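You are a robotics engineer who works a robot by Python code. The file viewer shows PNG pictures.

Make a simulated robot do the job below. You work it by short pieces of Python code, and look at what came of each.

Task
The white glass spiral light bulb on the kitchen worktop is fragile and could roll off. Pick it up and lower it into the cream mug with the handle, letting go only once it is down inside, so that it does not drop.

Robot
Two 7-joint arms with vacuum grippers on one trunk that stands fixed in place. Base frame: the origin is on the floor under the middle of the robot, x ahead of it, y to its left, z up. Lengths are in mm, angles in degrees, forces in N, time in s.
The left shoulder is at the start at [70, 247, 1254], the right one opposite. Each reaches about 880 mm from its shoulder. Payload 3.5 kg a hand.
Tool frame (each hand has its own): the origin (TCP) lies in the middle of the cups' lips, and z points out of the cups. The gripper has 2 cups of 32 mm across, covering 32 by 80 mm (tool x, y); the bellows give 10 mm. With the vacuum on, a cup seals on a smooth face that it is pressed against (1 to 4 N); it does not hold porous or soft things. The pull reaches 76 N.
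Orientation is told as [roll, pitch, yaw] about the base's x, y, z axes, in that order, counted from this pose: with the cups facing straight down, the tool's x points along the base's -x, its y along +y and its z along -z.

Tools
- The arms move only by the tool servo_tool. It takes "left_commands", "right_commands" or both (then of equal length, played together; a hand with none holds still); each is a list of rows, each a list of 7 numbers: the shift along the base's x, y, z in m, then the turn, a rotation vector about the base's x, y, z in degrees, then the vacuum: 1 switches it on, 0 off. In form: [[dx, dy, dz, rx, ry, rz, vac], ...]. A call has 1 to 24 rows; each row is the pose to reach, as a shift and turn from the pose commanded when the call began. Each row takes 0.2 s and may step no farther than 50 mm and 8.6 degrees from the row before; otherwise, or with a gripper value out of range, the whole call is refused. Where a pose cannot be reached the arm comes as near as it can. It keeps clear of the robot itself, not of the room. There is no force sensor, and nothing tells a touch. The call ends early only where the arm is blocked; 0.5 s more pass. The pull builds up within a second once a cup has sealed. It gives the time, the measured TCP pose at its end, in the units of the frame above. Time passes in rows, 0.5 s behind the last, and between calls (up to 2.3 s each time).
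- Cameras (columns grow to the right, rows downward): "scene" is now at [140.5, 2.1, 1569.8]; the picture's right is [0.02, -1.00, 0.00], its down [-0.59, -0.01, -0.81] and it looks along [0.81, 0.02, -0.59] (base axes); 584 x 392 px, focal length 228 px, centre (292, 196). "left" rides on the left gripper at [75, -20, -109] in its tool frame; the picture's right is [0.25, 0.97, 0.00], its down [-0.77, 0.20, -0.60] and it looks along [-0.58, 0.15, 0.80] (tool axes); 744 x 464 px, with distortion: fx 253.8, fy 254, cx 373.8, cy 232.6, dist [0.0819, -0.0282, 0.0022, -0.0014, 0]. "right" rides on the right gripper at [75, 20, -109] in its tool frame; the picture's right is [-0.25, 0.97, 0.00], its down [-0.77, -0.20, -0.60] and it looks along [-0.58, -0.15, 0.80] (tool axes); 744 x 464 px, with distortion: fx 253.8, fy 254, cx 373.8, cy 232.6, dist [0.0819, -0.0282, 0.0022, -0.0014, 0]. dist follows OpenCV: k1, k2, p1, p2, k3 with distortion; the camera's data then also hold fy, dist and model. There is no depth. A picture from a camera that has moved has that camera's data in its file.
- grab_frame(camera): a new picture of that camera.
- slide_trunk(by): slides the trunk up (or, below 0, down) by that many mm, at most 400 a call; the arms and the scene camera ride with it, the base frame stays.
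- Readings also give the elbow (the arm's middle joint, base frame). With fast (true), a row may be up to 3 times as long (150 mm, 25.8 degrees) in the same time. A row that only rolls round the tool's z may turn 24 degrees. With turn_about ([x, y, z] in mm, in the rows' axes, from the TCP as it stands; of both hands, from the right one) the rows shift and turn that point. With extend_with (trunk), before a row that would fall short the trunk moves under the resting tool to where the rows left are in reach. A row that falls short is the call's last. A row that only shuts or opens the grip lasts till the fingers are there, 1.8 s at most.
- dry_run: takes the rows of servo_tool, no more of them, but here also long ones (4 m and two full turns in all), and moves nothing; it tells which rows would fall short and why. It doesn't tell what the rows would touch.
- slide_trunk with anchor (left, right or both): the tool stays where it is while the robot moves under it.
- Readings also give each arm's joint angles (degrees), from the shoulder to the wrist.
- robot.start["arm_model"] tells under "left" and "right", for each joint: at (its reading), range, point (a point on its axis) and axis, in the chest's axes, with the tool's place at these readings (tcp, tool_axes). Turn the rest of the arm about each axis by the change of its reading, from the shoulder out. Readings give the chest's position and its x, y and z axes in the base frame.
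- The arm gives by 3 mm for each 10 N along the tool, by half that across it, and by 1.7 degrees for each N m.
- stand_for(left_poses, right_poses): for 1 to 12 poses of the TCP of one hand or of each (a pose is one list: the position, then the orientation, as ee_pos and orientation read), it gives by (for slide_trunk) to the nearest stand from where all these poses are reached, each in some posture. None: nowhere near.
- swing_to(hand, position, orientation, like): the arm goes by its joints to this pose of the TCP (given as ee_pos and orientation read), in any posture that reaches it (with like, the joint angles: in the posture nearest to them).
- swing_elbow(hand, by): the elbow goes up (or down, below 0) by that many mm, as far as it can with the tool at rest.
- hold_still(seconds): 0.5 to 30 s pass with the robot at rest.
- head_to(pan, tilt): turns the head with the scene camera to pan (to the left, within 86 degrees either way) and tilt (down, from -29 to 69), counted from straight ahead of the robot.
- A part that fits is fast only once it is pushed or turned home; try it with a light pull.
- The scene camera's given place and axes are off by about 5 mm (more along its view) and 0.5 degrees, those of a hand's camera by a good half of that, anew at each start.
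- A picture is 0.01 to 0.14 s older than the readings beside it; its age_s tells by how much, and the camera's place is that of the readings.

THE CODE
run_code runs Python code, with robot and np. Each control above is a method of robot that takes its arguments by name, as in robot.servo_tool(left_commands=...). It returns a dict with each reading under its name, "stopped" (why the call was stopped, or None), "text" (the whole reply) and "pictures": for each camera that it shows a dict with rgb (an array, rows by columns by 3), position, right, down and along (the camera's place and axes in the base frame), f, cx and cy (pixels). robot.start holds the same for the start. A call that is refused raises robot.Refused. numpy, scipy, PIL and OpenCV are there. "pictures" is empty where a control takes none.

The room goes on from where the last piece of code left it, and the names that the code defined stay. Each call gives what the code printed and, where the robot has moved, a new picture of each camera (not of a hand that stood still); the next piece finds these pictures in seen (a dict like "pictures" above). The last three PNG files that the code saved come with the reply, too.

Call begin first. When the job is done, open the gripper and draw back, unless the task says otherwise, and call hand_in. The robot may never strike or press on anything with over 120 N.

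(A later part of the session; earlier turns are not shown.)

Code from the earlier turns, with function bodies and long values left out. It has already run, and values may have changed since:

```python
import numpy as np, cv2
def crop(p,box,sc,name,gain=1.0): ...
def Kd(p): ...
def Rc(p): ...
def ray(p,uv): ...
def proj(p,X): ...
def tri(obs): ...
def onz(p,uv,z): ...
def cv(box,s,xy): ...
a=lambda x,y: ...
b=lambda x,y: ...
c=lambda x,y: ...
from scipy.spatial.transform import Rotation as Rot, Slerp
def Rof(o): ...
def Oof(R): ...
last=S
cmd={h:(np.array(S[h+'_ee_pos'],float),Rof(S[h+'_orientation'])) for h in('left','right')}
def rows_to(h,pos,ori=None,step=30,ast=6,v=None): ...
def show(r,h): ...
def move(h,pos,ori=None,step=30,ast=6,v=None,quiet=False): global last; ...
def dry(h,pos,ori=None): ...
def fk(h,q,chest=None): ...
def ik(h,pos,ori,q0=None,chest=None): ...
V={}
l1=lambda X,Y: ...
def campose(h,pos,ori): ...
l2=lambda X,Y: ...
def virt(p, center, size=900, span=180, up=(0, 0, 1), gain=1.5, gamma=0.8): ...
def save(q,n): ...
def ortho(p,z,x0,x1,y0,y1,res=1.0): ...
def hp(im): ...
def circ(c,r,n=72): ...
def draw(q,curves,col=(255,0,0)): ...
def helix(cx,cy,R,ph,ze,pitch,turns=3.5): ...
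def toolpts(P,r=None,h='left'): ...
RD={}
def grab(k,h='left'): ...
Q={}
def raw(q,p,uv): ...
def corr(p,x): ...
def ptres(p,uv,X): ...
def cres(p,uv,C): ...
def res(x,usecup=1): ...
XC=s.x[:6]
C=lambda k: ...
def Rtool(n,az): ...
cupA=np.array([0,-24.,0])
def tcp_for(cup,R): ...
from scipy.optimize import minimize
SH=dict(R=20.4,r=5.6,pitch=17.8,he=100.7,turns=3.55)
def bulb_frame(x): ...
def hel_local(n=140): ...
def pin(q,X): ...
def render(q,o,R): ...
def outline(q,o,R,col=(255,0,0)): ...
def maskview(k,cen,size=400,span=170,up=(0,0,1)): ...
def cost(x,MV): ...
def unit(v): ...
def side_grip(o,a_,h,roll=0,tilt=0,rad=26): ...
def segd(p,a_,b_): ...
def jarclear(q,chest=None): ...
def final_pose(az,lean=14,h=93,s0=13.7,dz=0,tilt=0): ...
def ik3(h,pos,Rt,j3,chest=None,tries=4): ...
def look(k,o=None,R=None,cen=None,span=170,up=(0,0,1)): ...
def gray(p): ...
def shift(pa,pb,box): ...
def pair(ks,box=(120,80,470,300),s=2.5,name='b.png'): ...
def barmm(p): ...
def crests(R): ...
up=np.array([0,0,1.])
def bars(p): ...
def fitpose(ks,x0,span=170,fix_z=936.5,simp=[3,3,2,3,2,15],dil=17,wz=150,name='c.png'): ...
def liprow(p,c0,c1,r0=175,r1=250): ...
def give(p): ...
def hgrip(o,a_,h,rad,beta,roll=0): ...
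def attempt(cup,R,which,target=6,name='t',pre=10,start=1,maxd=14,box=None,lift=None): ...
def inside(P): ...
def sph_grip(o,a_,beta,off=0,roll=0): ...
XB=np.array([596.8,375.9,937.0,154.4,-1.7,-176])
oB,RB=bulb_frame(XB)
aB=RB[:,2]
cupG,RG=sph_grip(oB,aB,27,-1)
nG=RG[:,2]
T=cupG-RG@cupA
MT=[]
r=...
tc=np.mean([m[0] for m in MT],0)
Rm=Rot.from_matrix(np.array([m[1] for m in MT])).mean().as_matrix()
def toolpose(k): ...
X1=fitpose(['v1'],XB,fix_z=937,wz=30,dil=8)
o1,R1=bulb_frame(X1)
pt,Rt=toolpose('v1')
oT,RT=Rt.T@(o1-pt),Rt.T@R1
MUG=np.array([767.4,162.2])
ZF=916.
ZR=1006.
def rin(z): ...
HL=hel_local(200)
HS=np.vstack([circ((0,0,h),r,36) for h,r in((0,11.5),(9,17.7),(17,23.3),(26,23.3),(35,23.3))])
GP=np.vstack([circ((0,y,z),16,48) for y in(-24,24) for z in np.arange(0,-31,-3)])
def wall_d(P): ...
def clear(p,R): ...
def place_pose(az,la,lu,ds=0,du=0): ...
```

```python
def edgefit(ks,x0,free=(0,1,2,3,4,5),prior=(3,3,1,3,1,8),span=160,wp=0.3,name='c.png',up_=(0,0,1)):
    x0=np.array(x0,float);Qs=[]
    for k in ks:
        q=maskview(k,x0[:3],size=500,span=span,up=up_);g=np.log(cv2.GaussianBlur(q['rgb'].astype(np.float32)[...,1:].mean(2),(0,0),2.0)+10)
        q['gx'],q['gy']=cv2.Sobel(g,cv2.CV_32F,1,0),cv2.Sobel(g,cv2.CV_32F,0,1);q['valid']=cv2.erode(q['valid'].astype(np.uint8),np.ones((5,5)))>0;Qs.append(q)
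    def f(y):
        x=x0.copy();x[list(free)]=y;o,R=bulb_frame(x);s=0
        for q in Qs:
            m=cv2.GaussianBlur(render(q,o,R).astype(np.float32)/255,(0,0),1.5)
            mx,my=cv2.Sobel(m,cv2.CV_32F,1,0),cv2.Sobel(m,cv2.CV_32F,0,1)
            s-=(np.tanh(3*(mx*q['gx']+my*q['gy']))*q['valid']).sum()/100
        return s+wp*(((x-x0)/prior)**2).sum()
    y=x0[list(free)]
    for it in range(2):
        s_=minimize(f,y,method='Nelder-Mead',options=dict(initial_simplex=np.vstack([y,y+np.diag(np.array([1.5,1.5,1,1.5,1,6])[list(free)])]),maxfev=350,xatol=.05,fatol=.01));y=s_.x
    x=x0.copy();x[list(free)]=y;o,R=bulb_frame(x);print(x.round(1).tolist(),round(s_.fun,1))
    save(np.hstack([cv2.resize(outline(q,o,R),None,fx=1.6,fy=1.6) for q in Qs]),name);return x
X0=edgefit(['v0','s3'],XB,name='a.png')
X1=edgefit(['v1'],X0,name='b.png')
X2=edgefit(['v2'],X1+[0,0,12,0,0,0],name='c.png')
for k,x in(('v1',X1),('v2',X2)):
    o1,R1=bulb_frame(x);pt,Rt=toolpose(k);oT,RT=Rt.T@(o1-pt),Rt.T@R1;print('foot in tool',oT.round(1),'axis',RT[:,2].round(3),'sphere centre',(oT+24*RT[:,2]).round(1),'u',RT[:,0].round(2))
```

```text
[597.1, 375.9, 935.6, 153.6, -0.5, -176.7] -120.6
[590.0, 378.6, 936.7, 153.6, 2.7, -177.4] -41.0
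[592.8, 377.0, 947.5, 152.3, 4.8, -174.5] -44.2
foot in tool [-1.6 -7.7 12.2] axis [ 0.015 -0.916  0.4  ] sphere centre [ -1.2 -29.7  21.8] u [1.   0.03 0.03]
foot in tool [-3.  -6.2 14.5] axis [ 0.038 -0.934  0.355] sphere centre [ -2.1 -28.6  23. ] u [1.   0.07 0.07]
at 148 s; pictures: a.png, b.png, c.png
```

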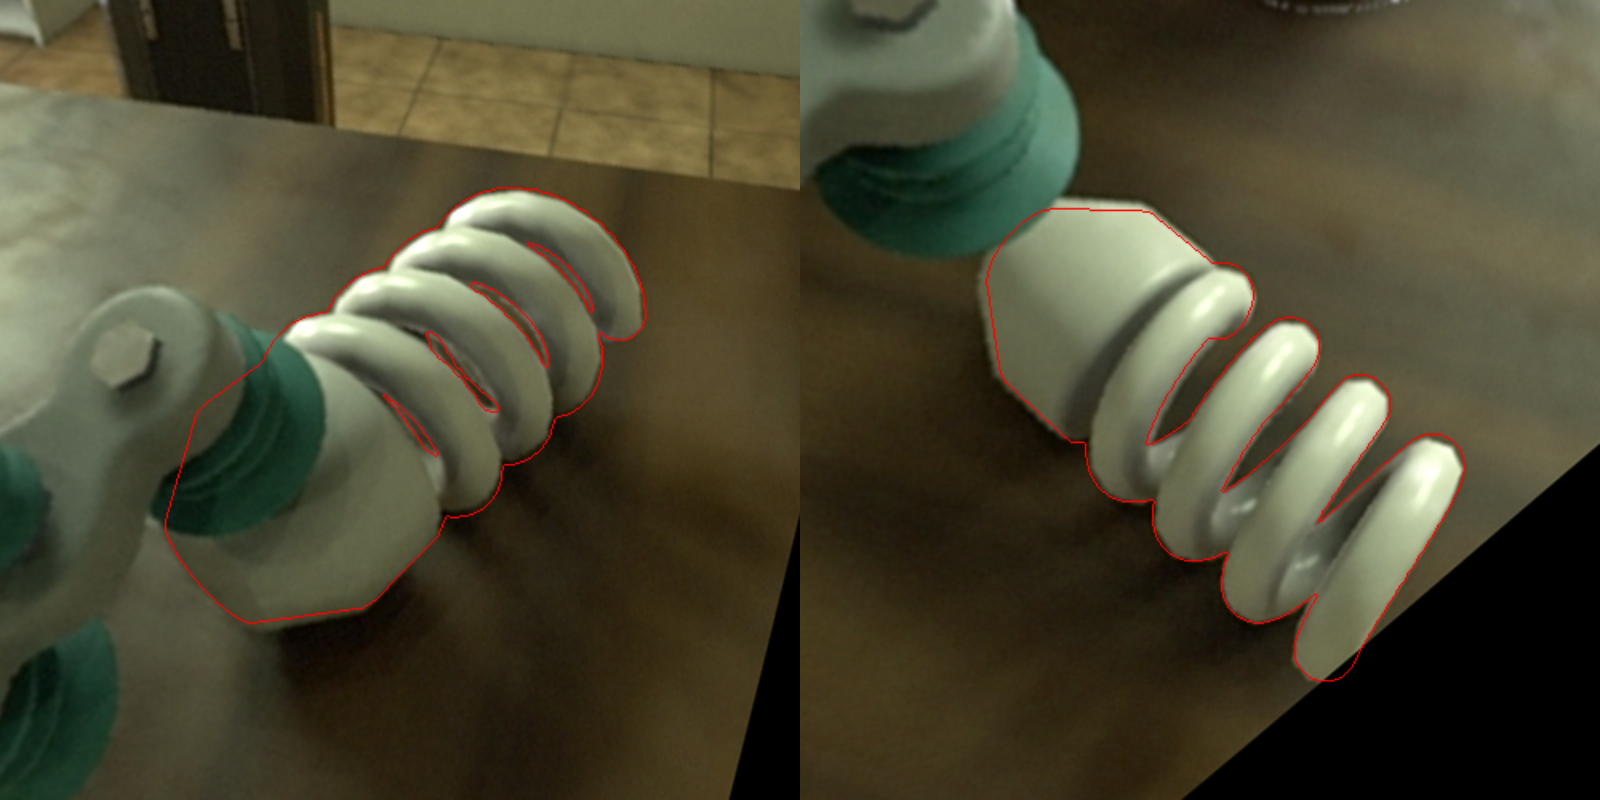

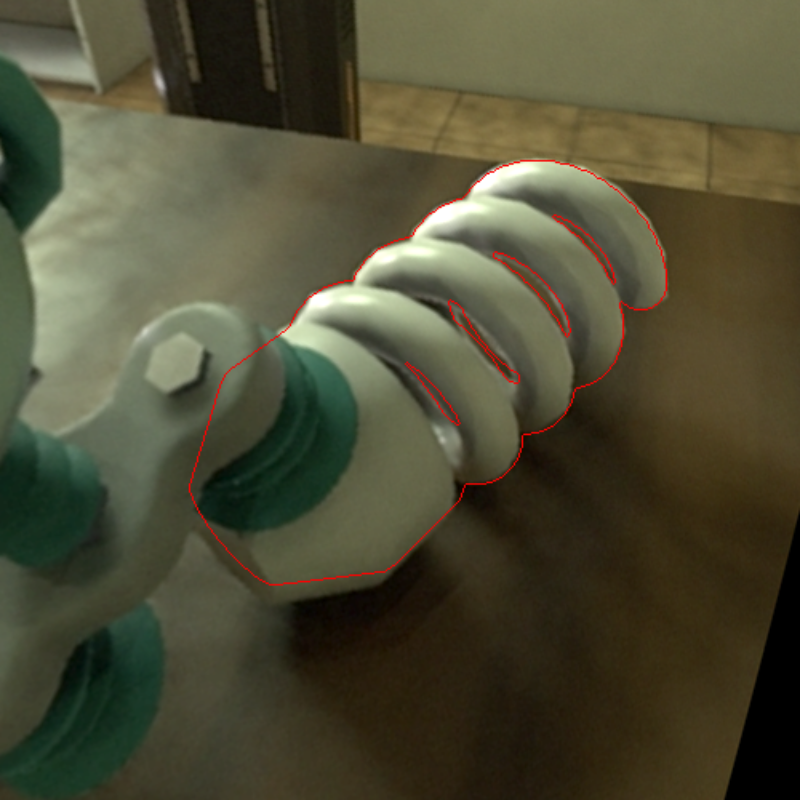

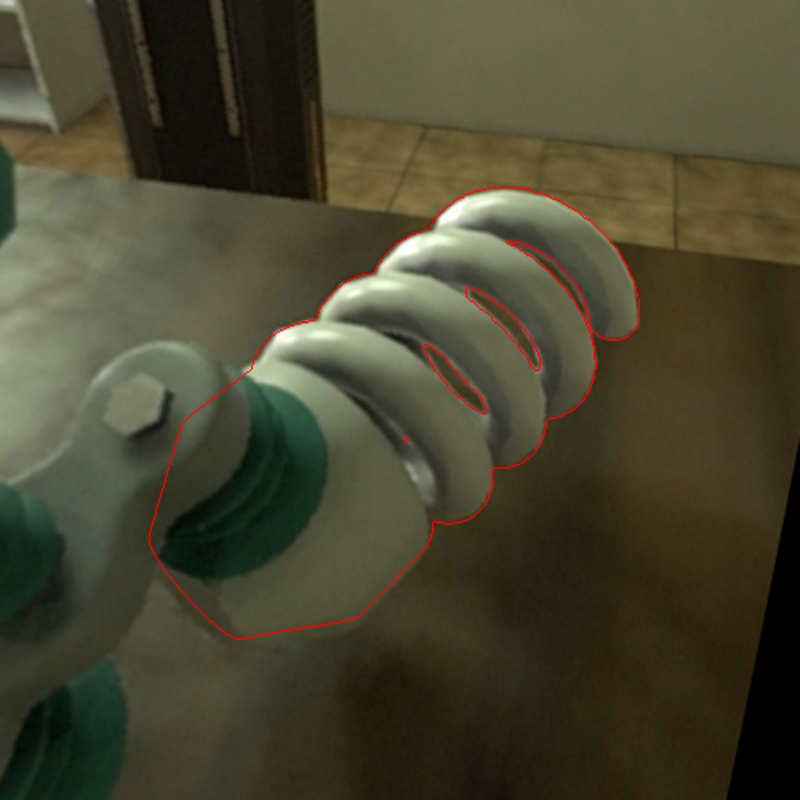

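```python
prof=[(-1.5,12),(16,24),(35,24),(37,19)];hous=np.vstack([circ((0,0,h),r,24) for h,r in prof])
HS=np.vstack([circ((0,0,h),r,36) for h,r in((-1.5,12),(7,18),(16,24),(26,24),(35,24))])
o1,R1=bulb_frame([590.5,378.4,937,153.8,1.5,-177]);pt,Rt=toolpose('v1');oT,RT=Rt.T@(o1-pt),Rt.T@R1
for az in(100,106,112,118):
    p,R=place_pose(az,8,5,-1,-1)
    for dz in(0,120):
        q,e=ik('left',p+[0,0,dz],R,q0=[100,5,-10,45,-40,-20,-130]);print(az,dz,q,e,jarclear(q)[0])
pF,RF=place_pose(110,8,5,-1,-1);print(pF,Oof(RF))
move('left',cmd['left'][0]+[-10,10,100],RG,step=8)
move('left',[715,340,1120],RF,step=8,ast=3.5)
grab('w0');print(give(V['w0']),shift(V['v2'],V['w0'],(205,95,300,185)))
```

```text
100 0 [  86.6   16.8   37.8   26.4  -41.6  -58.1 -153.5] 0.0 [213. 106. 110.  91. 168.]
100 120 [  99.8   18.2   32.2   32.3  -48.   -58.8 -140.6] 0.0 [268. 183. 184. 124. 198.]
106 0 [  90.8   15.4   18.4   30.7  -54.9  -40.2 -137.8] 0.0 [223. 119. 105.  82. 159.]
106 120 [ 104.8   15.6   13.4   37.1  -58.9  -41.3 -128.3] 0.0 [286. 197. 187. 123. 190.]
112 0 [  97.2   12.1    2.1   40.6  -58.1  -22.5 -131.7] 0.0 [242. 125.  92.  72. 149.]
112 120 [ 111.1   12.4    1.3   47.2  -58.9  -27.3 -126. ] 0.0 [315. 206. 180. 122. 182.]
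118 0 [ 102.4   10.    -2.    51.3  -53.8  -13.2 -132.5] 0.0 [263. 119.  78.  61. 139.]
118 120 [ 116.    10.2   -2.5   56.8  -54.2  -19.2 -126.9] 0.0 [340. 206. 173. 120. 173.]
[ 763.40290283  156.00860469 1030.72846727] [  57.32701331    4.42497695 -159.62976028]
t 151.1 stopped None left [636.4, 360.6, 1052.9] [-25.2, -0.1, -115.5] J [110.5, 2.2, -21.8, 49.1, -30.9, -82.0, -99.2] elb [414.7, 271.5, 1353.3] chest z 1253.6
t 158.2 stopped None left [715.6, 339.5, 1119.1] [57.5, 4.8, -159.7] J [103.8, 33.3, 10.4, 39.1, -68.2, -46.7, -133.2] elb [370.8, 439.9, 1295.1] chest z 1253.6
(0.4, 1.7) (1.6, -2.2, 0.57)
at 158 s; pictures: scene, left
```

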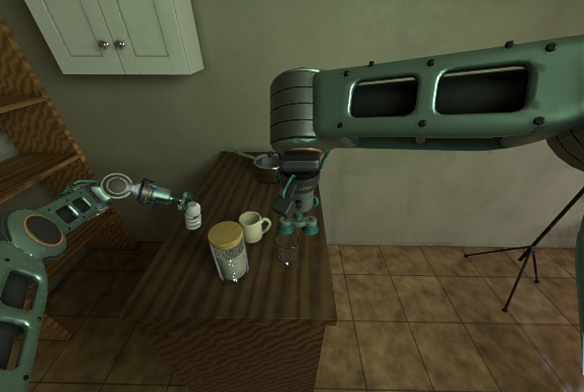

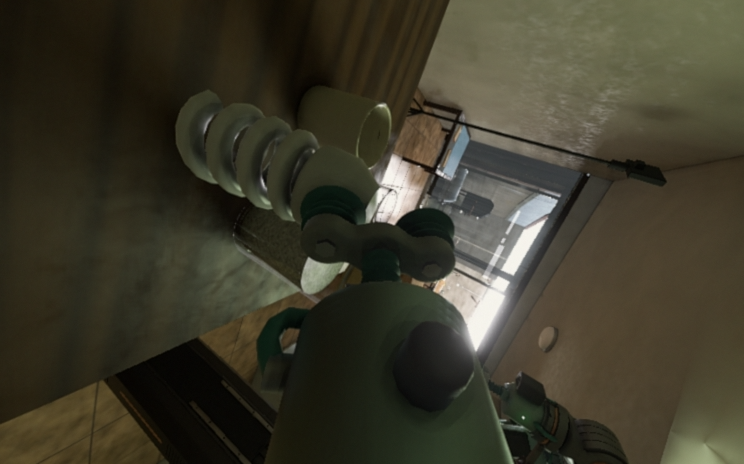

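```python
cmd['right']=(np.array(last['right_ee_pos'],float),Rof(last['right_orientation']))
pr_,or_=[775,25,1095],[0,-48,30]
d=campose('right',pr_,or_);print(d['position'].round(),proj(d,[[767,162,912],[767,162,1006],[767,162,1130]]).round(),ik('right',pr_,or_))
dry('right',pr_,or_)
move('right',[620,-40,1200],[0,-25,15],step=25)
move('right',pr_,or_,step=20)
move('left',[745,300,1150],RF,step=8)
r=move('left',pF+[0,0,115],RF,step=7);print(jarclear(r['left_joint angles']))
grab('w1');grab('r1','right')
```

```text
[ 652.  -24. 1112.] [[506. -49.]
 [536.  72.]
 [583. 247.]] (array([112.2,  -1.1,  41.9,  63.7,  17.7,  -4.5, -36.8]), 0.0)
every row is in reach
t 160.6 stopped None right [621.0, -40.9, 1199.9] [0.0, -25.1, 14.7] J [136.1, 6.1, 50.8, 89.8, 46.6, -22.3, -17.6] elb [331.4, -261.7, 1499.7] chest z 1253.7
t 163.2 stopped None right [775.0, 24.5, 1093.8] [0.2, -47.8, 29.9] J [111.8, -0.6, 42.5, 63.8, 18.2, -4.4, -37.5] elb [409.0, -222.8, 1365.5] chest z 1253.7
t 165.1 stopped None left [744.6, 300.9, 1149.5] [57.6, 4.8, -159.7] J [102.1, 29.5, 19.1, 32.8, -63.0, -52.5, -130.4] elb [383.8, 413.3, 1290.1] chest z 1253.7
t 169.7 stopped None left [762.9, 154.3, 1145.3] [57.5, 4.7, -159.7] J [109.3, 13.8, 5.5, 45.6, -57.8, -31.2, -128.9] elb [404.4, 330.8, 1341.2] chest z 1253.7
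(array([307., 198., 176., 118., 181.]), array([ 794.,  276., 1193.]))
at 170 s; pictures: scene, right, left
```

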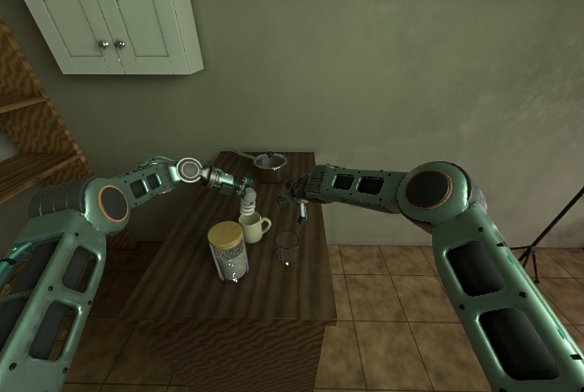

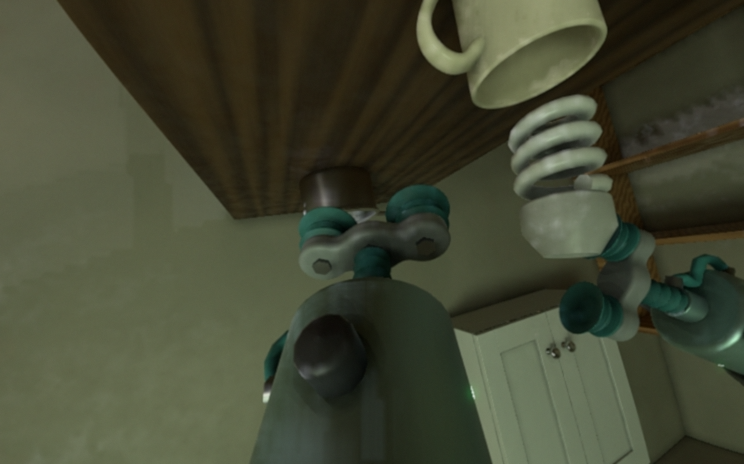

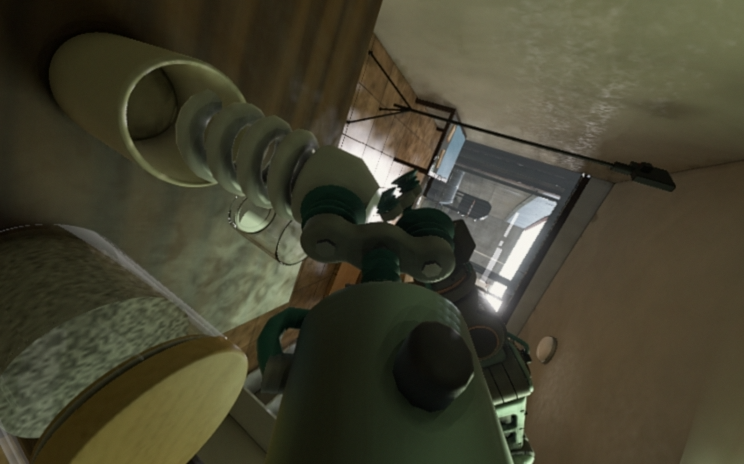

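```python
move('right',[768,20,1062],[0,-33,30],step=10,ast=4)
XR=np.zeros(6)
def CC(k): return corr(V[k],XR) if k.startswith('r') else corr(V[k],XC)
def both(kl,kr,cen=None,span=230,name='a.png',size=850):
    grab(kl);grab(kr,'right');pt,Rt=toolpose(kl);o,R=pt+Rt@oT,Rt@RT
    cen=np.r_[MUG,1030] if cen is None else cen;ims=[]
    for k in(kl,kr):
        q=virt(CC(k),cen,size=size,span=span if k==kr else span*.9);Q[k]=q;q2=dict(q);q2['rgb']=outline(q,o,R)
        ims.append(draw(q2,[circ(np.r_[MUG,1005.3],37.7)],(0,255,255)))
    save(np.hstack(ims),name);print('tool',pt.round(1),'clear',np.round(clear(pt,Rt),1))
both('w2','r2')
```

```text
t 171.5 stopped None right [767.6, 19.7, 1061.4] [0.3, -33.0, 30.0] J [108.7, -7.5, 38.9, 50.5, 25.8, -23.9, -37.8] elb [412.6, -181.8, 1343.9] chest z 1253.7
tool [ 764.7  156.9 1144. ] clear [ 25.2 106.  113.5]
at 172 s; pictures: scene, right, a.png
```

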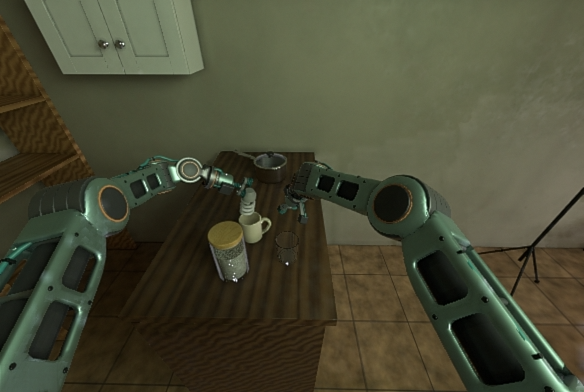

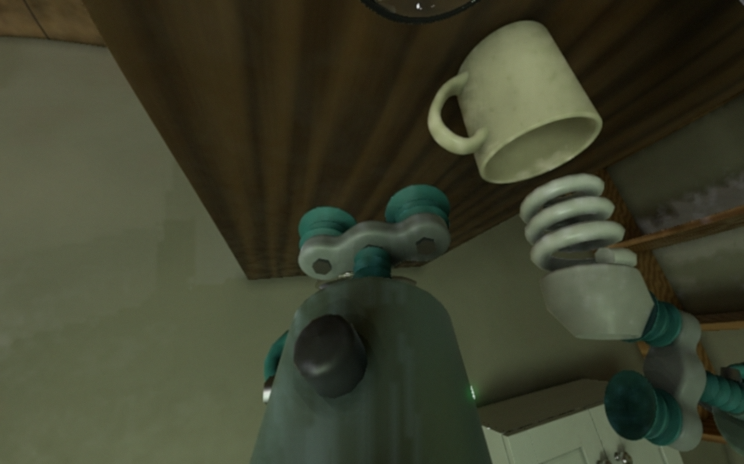

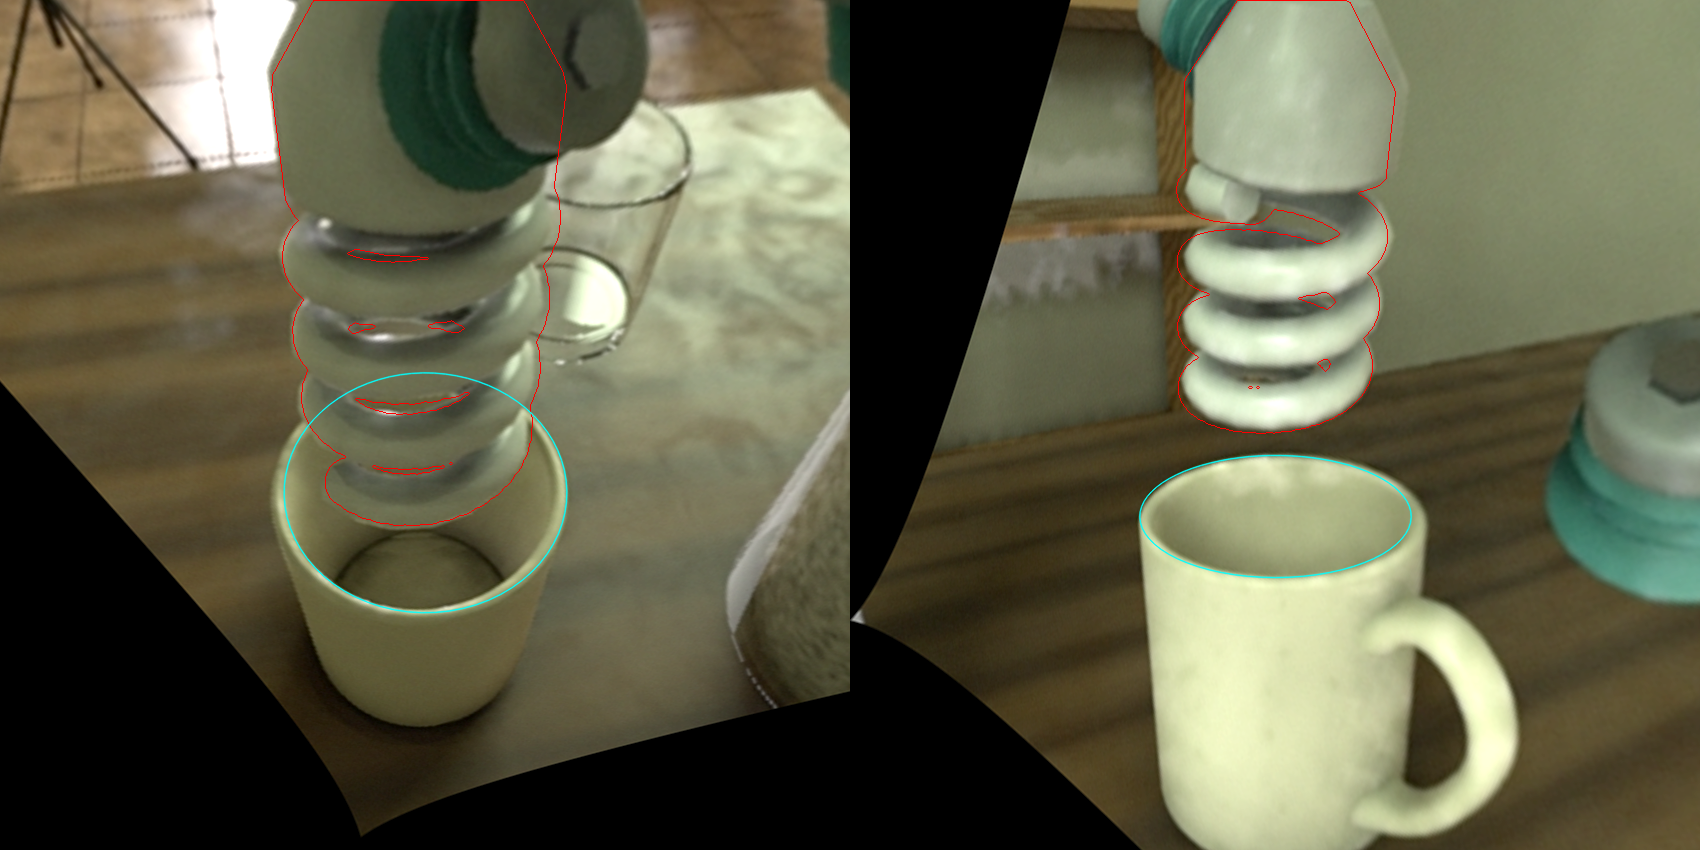

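```python
MUG=np.array([768.3,162.0]);pF,RF=place_pose(110,8,5,-1,-1)
def bestxy(dz):
    f=lambda d:-min(*clear(pF+[d[0],d[1],dz],RF)[:2])
    s_=minimize(f,[0,0],method='Nelder-Mead',options=dict(initial_simplex=[[0,0],[2,0],[0,2]],xatol=.1,fatol=.02));return s_.x,-s_.fun
PATH={}
for dz in(90,75,60,45,30,15,8,0):
    d,c_=bestxy(dz);PATH[dz]=pF+[d[0],d[1],dz];print(dz,d.round(1),round(c_,1))
def pth(dz):
    ks=sorted(PATH);return np.array([np.interp(dz,ks,[PATH[k][i] for k in ks]) for i in(0,1)]+[pF[2]+dz])
OFF=np.array([0,0.8,0.5])
move('left',pth(100)+OFF,RF,step=5)
move('left',pth(75)+OFF,RF,step=3)
move('left',pth(45)+OFF,RF,step=3)
both('w3','r3',cen=np.r_[MUG,1010],span=200)
```

```text
90 [-1.7 -4.7] 11.7
75 [-0.9 -4. ] 9.4
60 [-0.7 -2.7] 7.9
45 [-0.4 -1.5] 6.3
30 [ 0.8 -1.7] 5.7
15 [ 0.  -0.6] 4.8
8 [0.1 0.2] 4.0
0 [ 2.  -0.7] 3.2
t 172.8 stopped None left [762.2, 151.8, 1131.3] [57.5, 4.7, -159.7] J [108.1, 13.4, 5.1, 45.9, -57.5, -29.8, -129.8] elb [412.3, 327.6, 1332.1] chest z 1253.7
t 175.0 stopped None left [763.5, 153.2, 1104.6] [57.5, 4.7, -159.7] J [105.2, 13.3, 5.2, 44.4, -57.6, -28.9, -131.0] elb [417.3, 326.7, 1316.8] chest z 1253.7
t 177.4 stopped None left [763.1, 154.4, 1074.5] [57.6, 4.7, -159.6] J [101.5, 13.4, 5.5, 42.4, -57.7, -27.9, -132.3] elb [419.3, 325.3, 1295.8] chest z 1253.7
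tool [ 764.1  156.2 1074.5] clear [ 4.4 39.1 43.9]
at 177 s; pictures: scene, left, a.png
```

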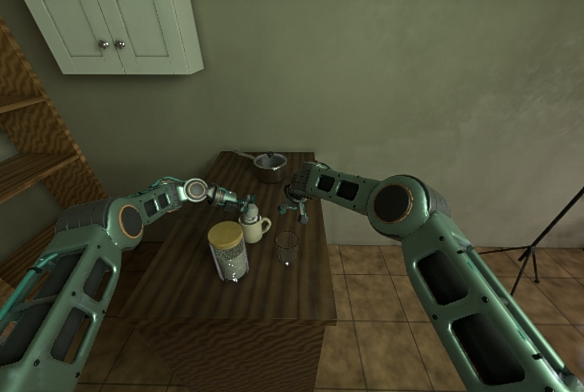

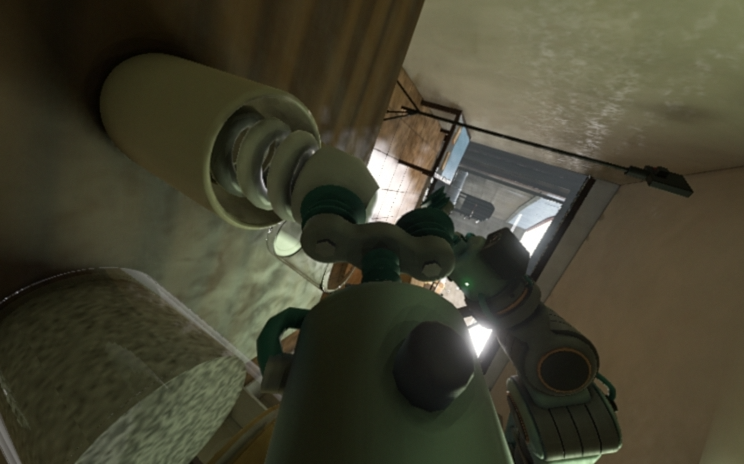

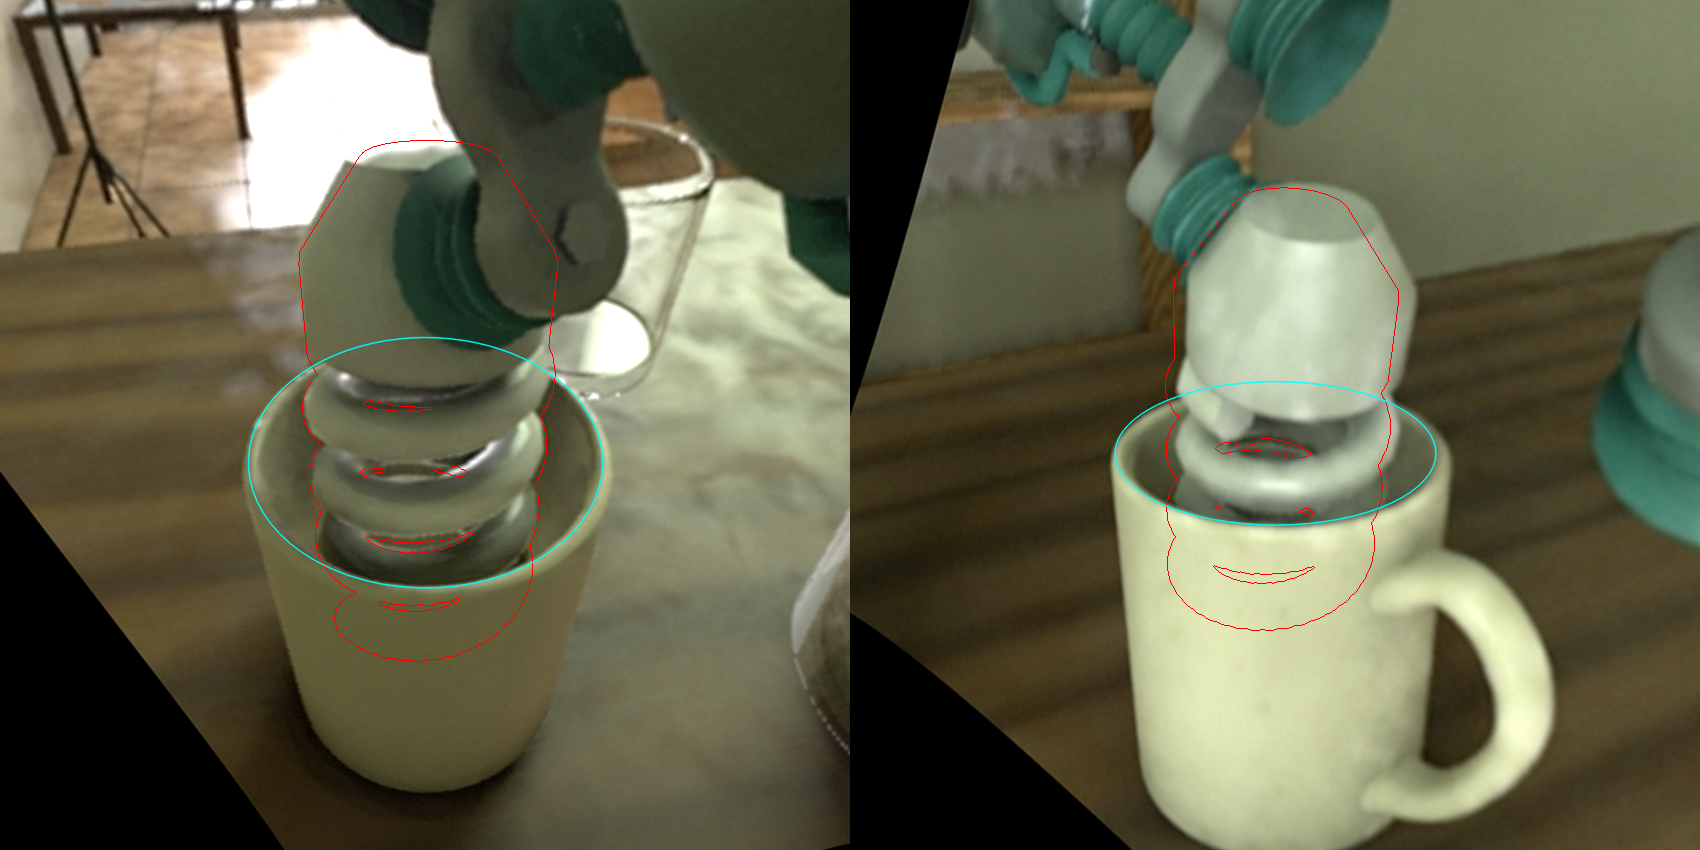

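```python
move('left',pth(14)+OFF,RF,step=3)
grab('r4','right');grab('w4')
pt,Rt=toolpose('w4');u=proj(CC('r4'),pt+Rt@(oT+8*RT[:,2]))[0];print(u)
def trackbox(u,w=26): return (int(u[0])-w,int(u[1])-w,int(u[0])+w,int(u[1])+w)
MUGB=(425,60,500,160)
prev=V['r4'];LOG=[];ub=u.copy()
def stepdown(dz):
    global prev,ub
    r=move('left',pth(dz)+OFF,RF,step=2,quiet=True);p=grab('r5','right');pl=grab('w5')
    s=shift(prev,p,trackbox(ub));ub=ub+s[:2];prev=p
    print(dz,'cmd z',round(cmd['left'][0][2],1),r['left_ee_pos'],r['left_orientation'],'bulb step px',s,'mug',shift(V['r4'],p,MUGB),'give',give(pl))
    return s
for dz in(12,10,8,6,4):
    s=stepdown(dz)
    if np.hypot(*s[:2])<1.0 and dz<12:break
both('w5','r5',cen=np.r_[MUG,1000],span=170)
```

```text
t 180.1 stopped None left [763.6, 155.8, 1043.9] [57.7, 4.8, -159.9] J [96.9, 13.5, 6.7, 38.7, -57.6, -27.9, -133.3] elb [416.3, 324.9, 1265.2] chest z 1253.7
[538.15330951 174.28624645]
12 cmd z 1043.2 [763.9, 157.1, 1042.6] [57.5, 4.4, -159.8] bulb step px (0.2, -2.4, 0.99) mug (0.0, 0.0, 1.0) give (-0.3, 1.3)
10 cmd z 1041.2 [764.7, 156.9, 1040.6] [57.5, 4.4, -159.8] bulb step px (-1.2, -2.0, 0.99) mug (0.0, 0.0, 1.0) give (-0.3, 1.3)
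8 cmd z 1039.2 [762.7, 157.2, 1039.1] [57.5, 4.4, -159.8] bulb step px (0.6, -2.2, 0.99) mug (0.0, 0.0, 1.0) give (-0.4, 1.2)
6 cmd z 1037.2 [763.0, 157.5, 1038.9] [57.5, 4.5, -159.8] bulb step px (-1.0, 0.0, 0.99) mug (-0.4, 0.0, 1.0) give (-0.3, 1.3)
4 cmd z 1035.2 [763.0, 157.6, 1038.7] [57.5, 4.6, -159.7] bulb step px (-0.4, 0.2, 1.0) mug (-0.6, 0.2, 1.0) give (-0.4, 1.3)
tool [ 765.1  157.6 1037.3] clear [2.1 7.3 6.7]
at 183 s; pictures: scene, left, a.png
```

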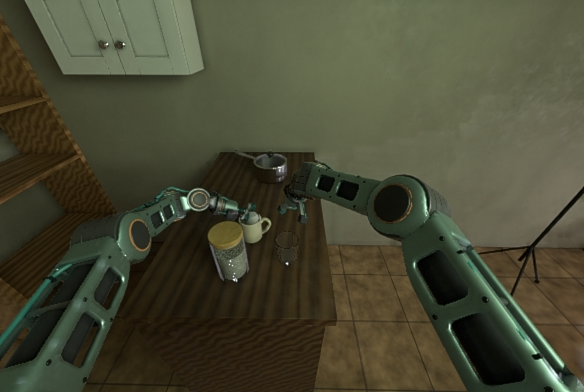

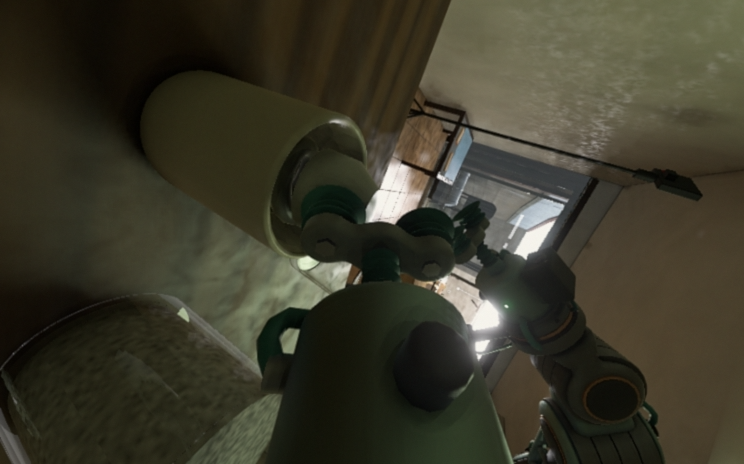

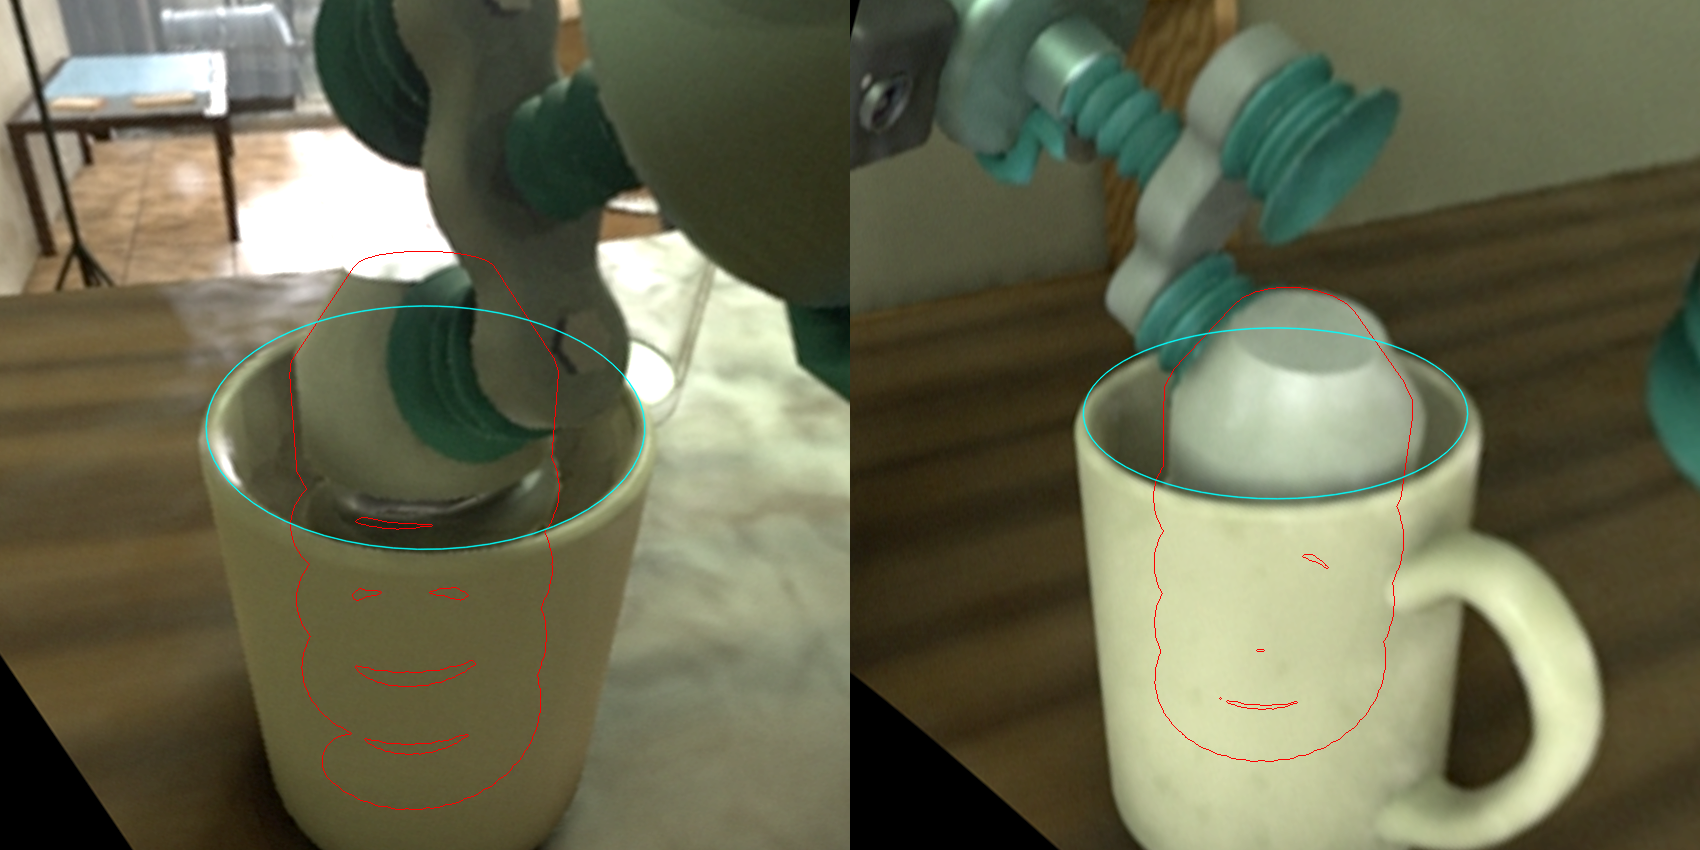

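```python
move('left',pth(12)+OFF,RF,step=2)
def probe(la,lu,ds,du,dzs):
    global prev,ub
    p,R=place_pose(110,la,lu,ds,du);print('lean',la,lu,'clear at +8',np.round(clear(p+[0,0,8],R),1),'tip xy',(p+R@(oT+95*RT[:,2]))[:2].round(1)-MUG)
    move('left',p+[0,0,13]+OFF,R,step=1.5,ast=1,quiet=True);prev=grab('r5','right');ub=proj(CC('r5'),p+[0,0,13]+R@(oT+8*RT[:,2]))[0]
    for i,dz in enumerate(dzs):
        r=move('left',p+[0,0,dz]+OFF,R,step=2,quiet=True);q_=grab('r5','right');s=shift(prev,q_,trackbox(ub));ub=ub+s[:2];prev=q_
        rp,Rr_=np.array(r['left_ee_pos']),Rof(r['left_orientation'])
        print(dz,r['left_ee_pos'],'model clear',np.round(clear(rp,Rr_),1),'step px',s,'mug',shift(V['r4'],q_,MUGB))
        if s[1]>-.7 and i>0:break
    return p,R,dz
p5,R5,dz5=probe(5,2,-2,-1,(11,9.5,8,6.5,5,3.5,2,.5,-1))
both('w6','r6',cen=np.r_[MUG,1010],span=130)
```

```text
t 184.6 stopped None left [763.5, 156.2, 1042.1] [57.6, 4.4, -159.9] J [96.6, 13.5, 6.7, 38.2, -57.7, -28.2, -132.9] elb [416.9, 325.6, 1264.5] chest z 1255.0
lean 5 2 clear at +8 [6.6 8.7 8. ] tip xy [-0.2  1.1]
11 [766.5, 161.1, 1041.3] model clear [7.  8.5 8.7] step px (-0.6, -2.4, 0.99) mug (0.0, 0.0, 1.0)
9.5 [767.3, 159.9, 1041.9] model clear [6.4 9.7 9.4] step px (-1.0, -1.0, 0.99) mug (-0.2, 0.0, 1.0)
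8 [766.9, 160.6, 1039.4] model clear [7.1 7.2 6.9] step px (-0.6, -1.4, 0.99) mug (0.0, 0.0, 1.0)
6.5 [767.9, 160.6, 1037.9] model clear [6.6 6.1 5.3] step px (-0.8, -1.8, 0.99) mug (0.0, 0.0, 1.0)
5 [766.9, 162.1, 1037.5] model clear [5.6 4.8 5. ] step px (0.4, -1.4, 0.99) mug (0.0, 0.0, 1.0)
3.5 [766.6, 161.9, 1037.4] model clear [5.8 4.8 4.9] step px (-0.2, -0.2, 1.0) mug (-0.2, 0.0, 1.0)
tool [ 768.3  163.1 1036.4] clear [3.9 3.7 4. ]
at 189 s; pictures: scene, left, a.png
```

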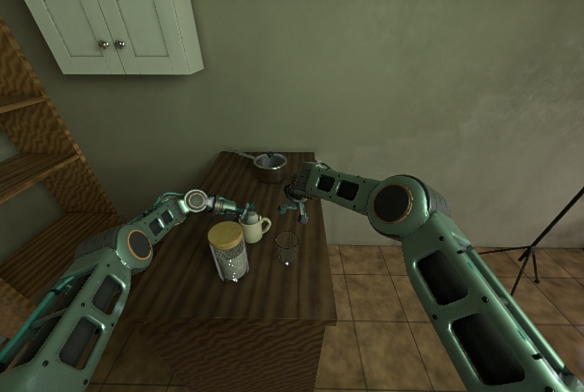

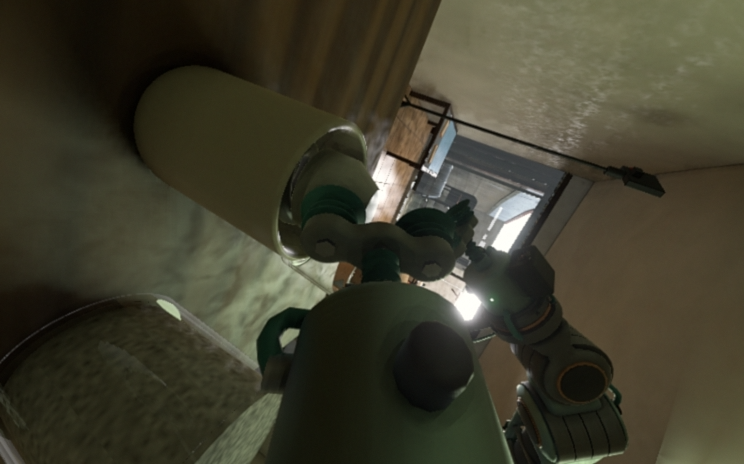

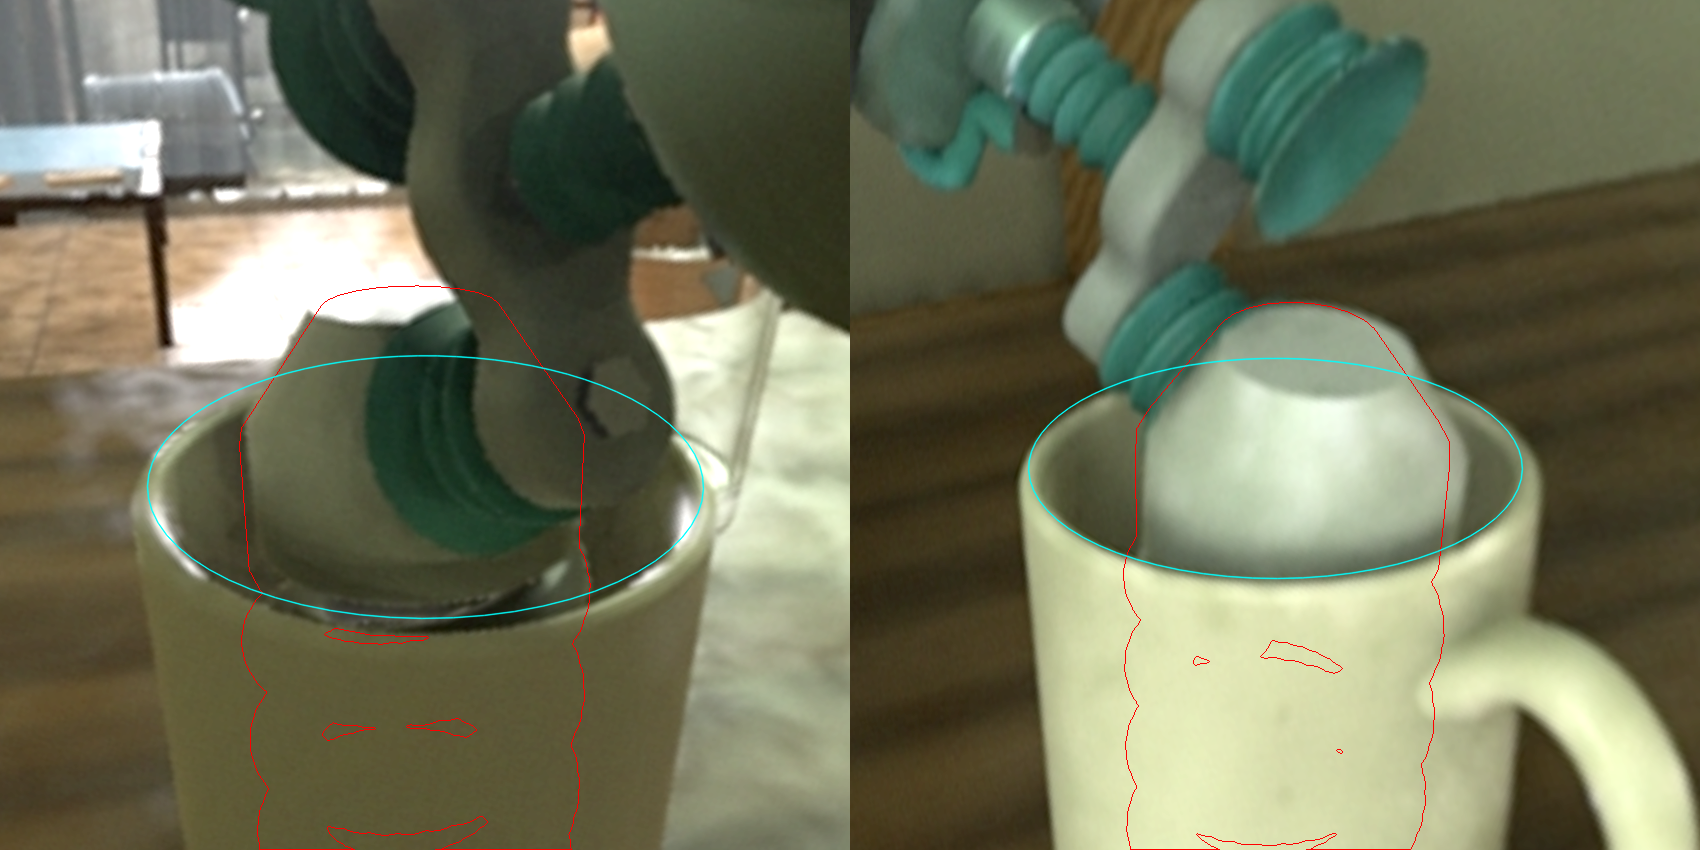

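```python
def endinfo(p,R):
    Hh=p+R@oT+HL@(R@RT).T;low=Hh[Hh[:,2]<Hh[:,2].min()+6]
    return np.hypot(*(Hh[Hh[:,2].argmin(),:2]-MUG)).round(1),np.hypot(*(low[:,:2]-MUG).T).max().round(1)
print('first',endinfo(pth(8),RF),'second',endinfo(p5,R5))
for a_ in((5,2,-2,-1),(5,0,-4,-3),(6,0,-4,-3),(7,0,-4,-2),(7,2,-4,-3),(7,-2,-4,-2),(8,1,-4,-2)):
    p,R=place_pose(110,*a_);print(a_,np.round(clear(p+[0,0,5],R),1),endinfo(p,R))
move('left',p5+[0,0,11]+OFF,R5,step=2,quiet=True)
p7,R7,dz7=probe(7,0,-4,-2,(10,8,6.5,5,3.5,2,.5,-1,-2.5))
both('w7','r7',cen=np.r_[MUG,1010],span=130)
```

```text
first (np.float64(23.9), np.float64(25.1)) second (np.float64(21.0), np.float64(21.6))
(5, 2, -2, -1) [5.9 6.1 5. ] (np.float64(21.0), np.float64(21.6))
(5, 0, -4, -3) [3.9 7.7 5. ] (np.float64(17.4), np.float64(20.1))
(6, 0, -4, -3) [3.4 8.6 5. ] (np.float64(17.5), np.float64(20.3))
(7, 0, -4, -2) [2.8 9.5 5. ] (np.float64(18.6), np.float64(20.6))
(7, 2, -4, -3) [1.8 8.7 5. ] (np.float64(18.9), np.float64(21.1))
(7, -2, -4, -2) [3.2 9.9 5. ] (np.float64(17.2), np.float64(20.0))
(8, 1, -4, -2) [ 1.7 10.   5. ] (np.float64(19.4), np.float64(21.2))
lean 7 0 clear at +8 [ 3.7 12.   8. ] tip xy [-2.  -0.4]
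10 [768.8, 157.3, 1041.5] model clear [ 5.  11.5  8.5] step px (-2.2, -3.0, 0.99) mug (0.0, 0.0, 1.0)
8 [769.5, 157.0, 1040.4] model clear [ 4.5 10.8  7.4] step px (-0.6, -3.0, 0.99) mug (0.0, 0.0, 1.0)
6.5 [769.7, 156.8, 1038.0] model clear [3.5 8.9 5. ] step px (-1.0, -2.2, 0.99) mug (0.0, 0.0, 1.0)
5 [769.4, 157.5, 1039.4] model clear [4.8 9.7 6.4] step px (0.8, -0.6, 1.0) mug (0.0, 0.0, 1.0)
tool [ 771.9  159.1 1037.1] clear [4.9 7.3 4.1]
at 194 s; pictures: scene, left, a.png
```

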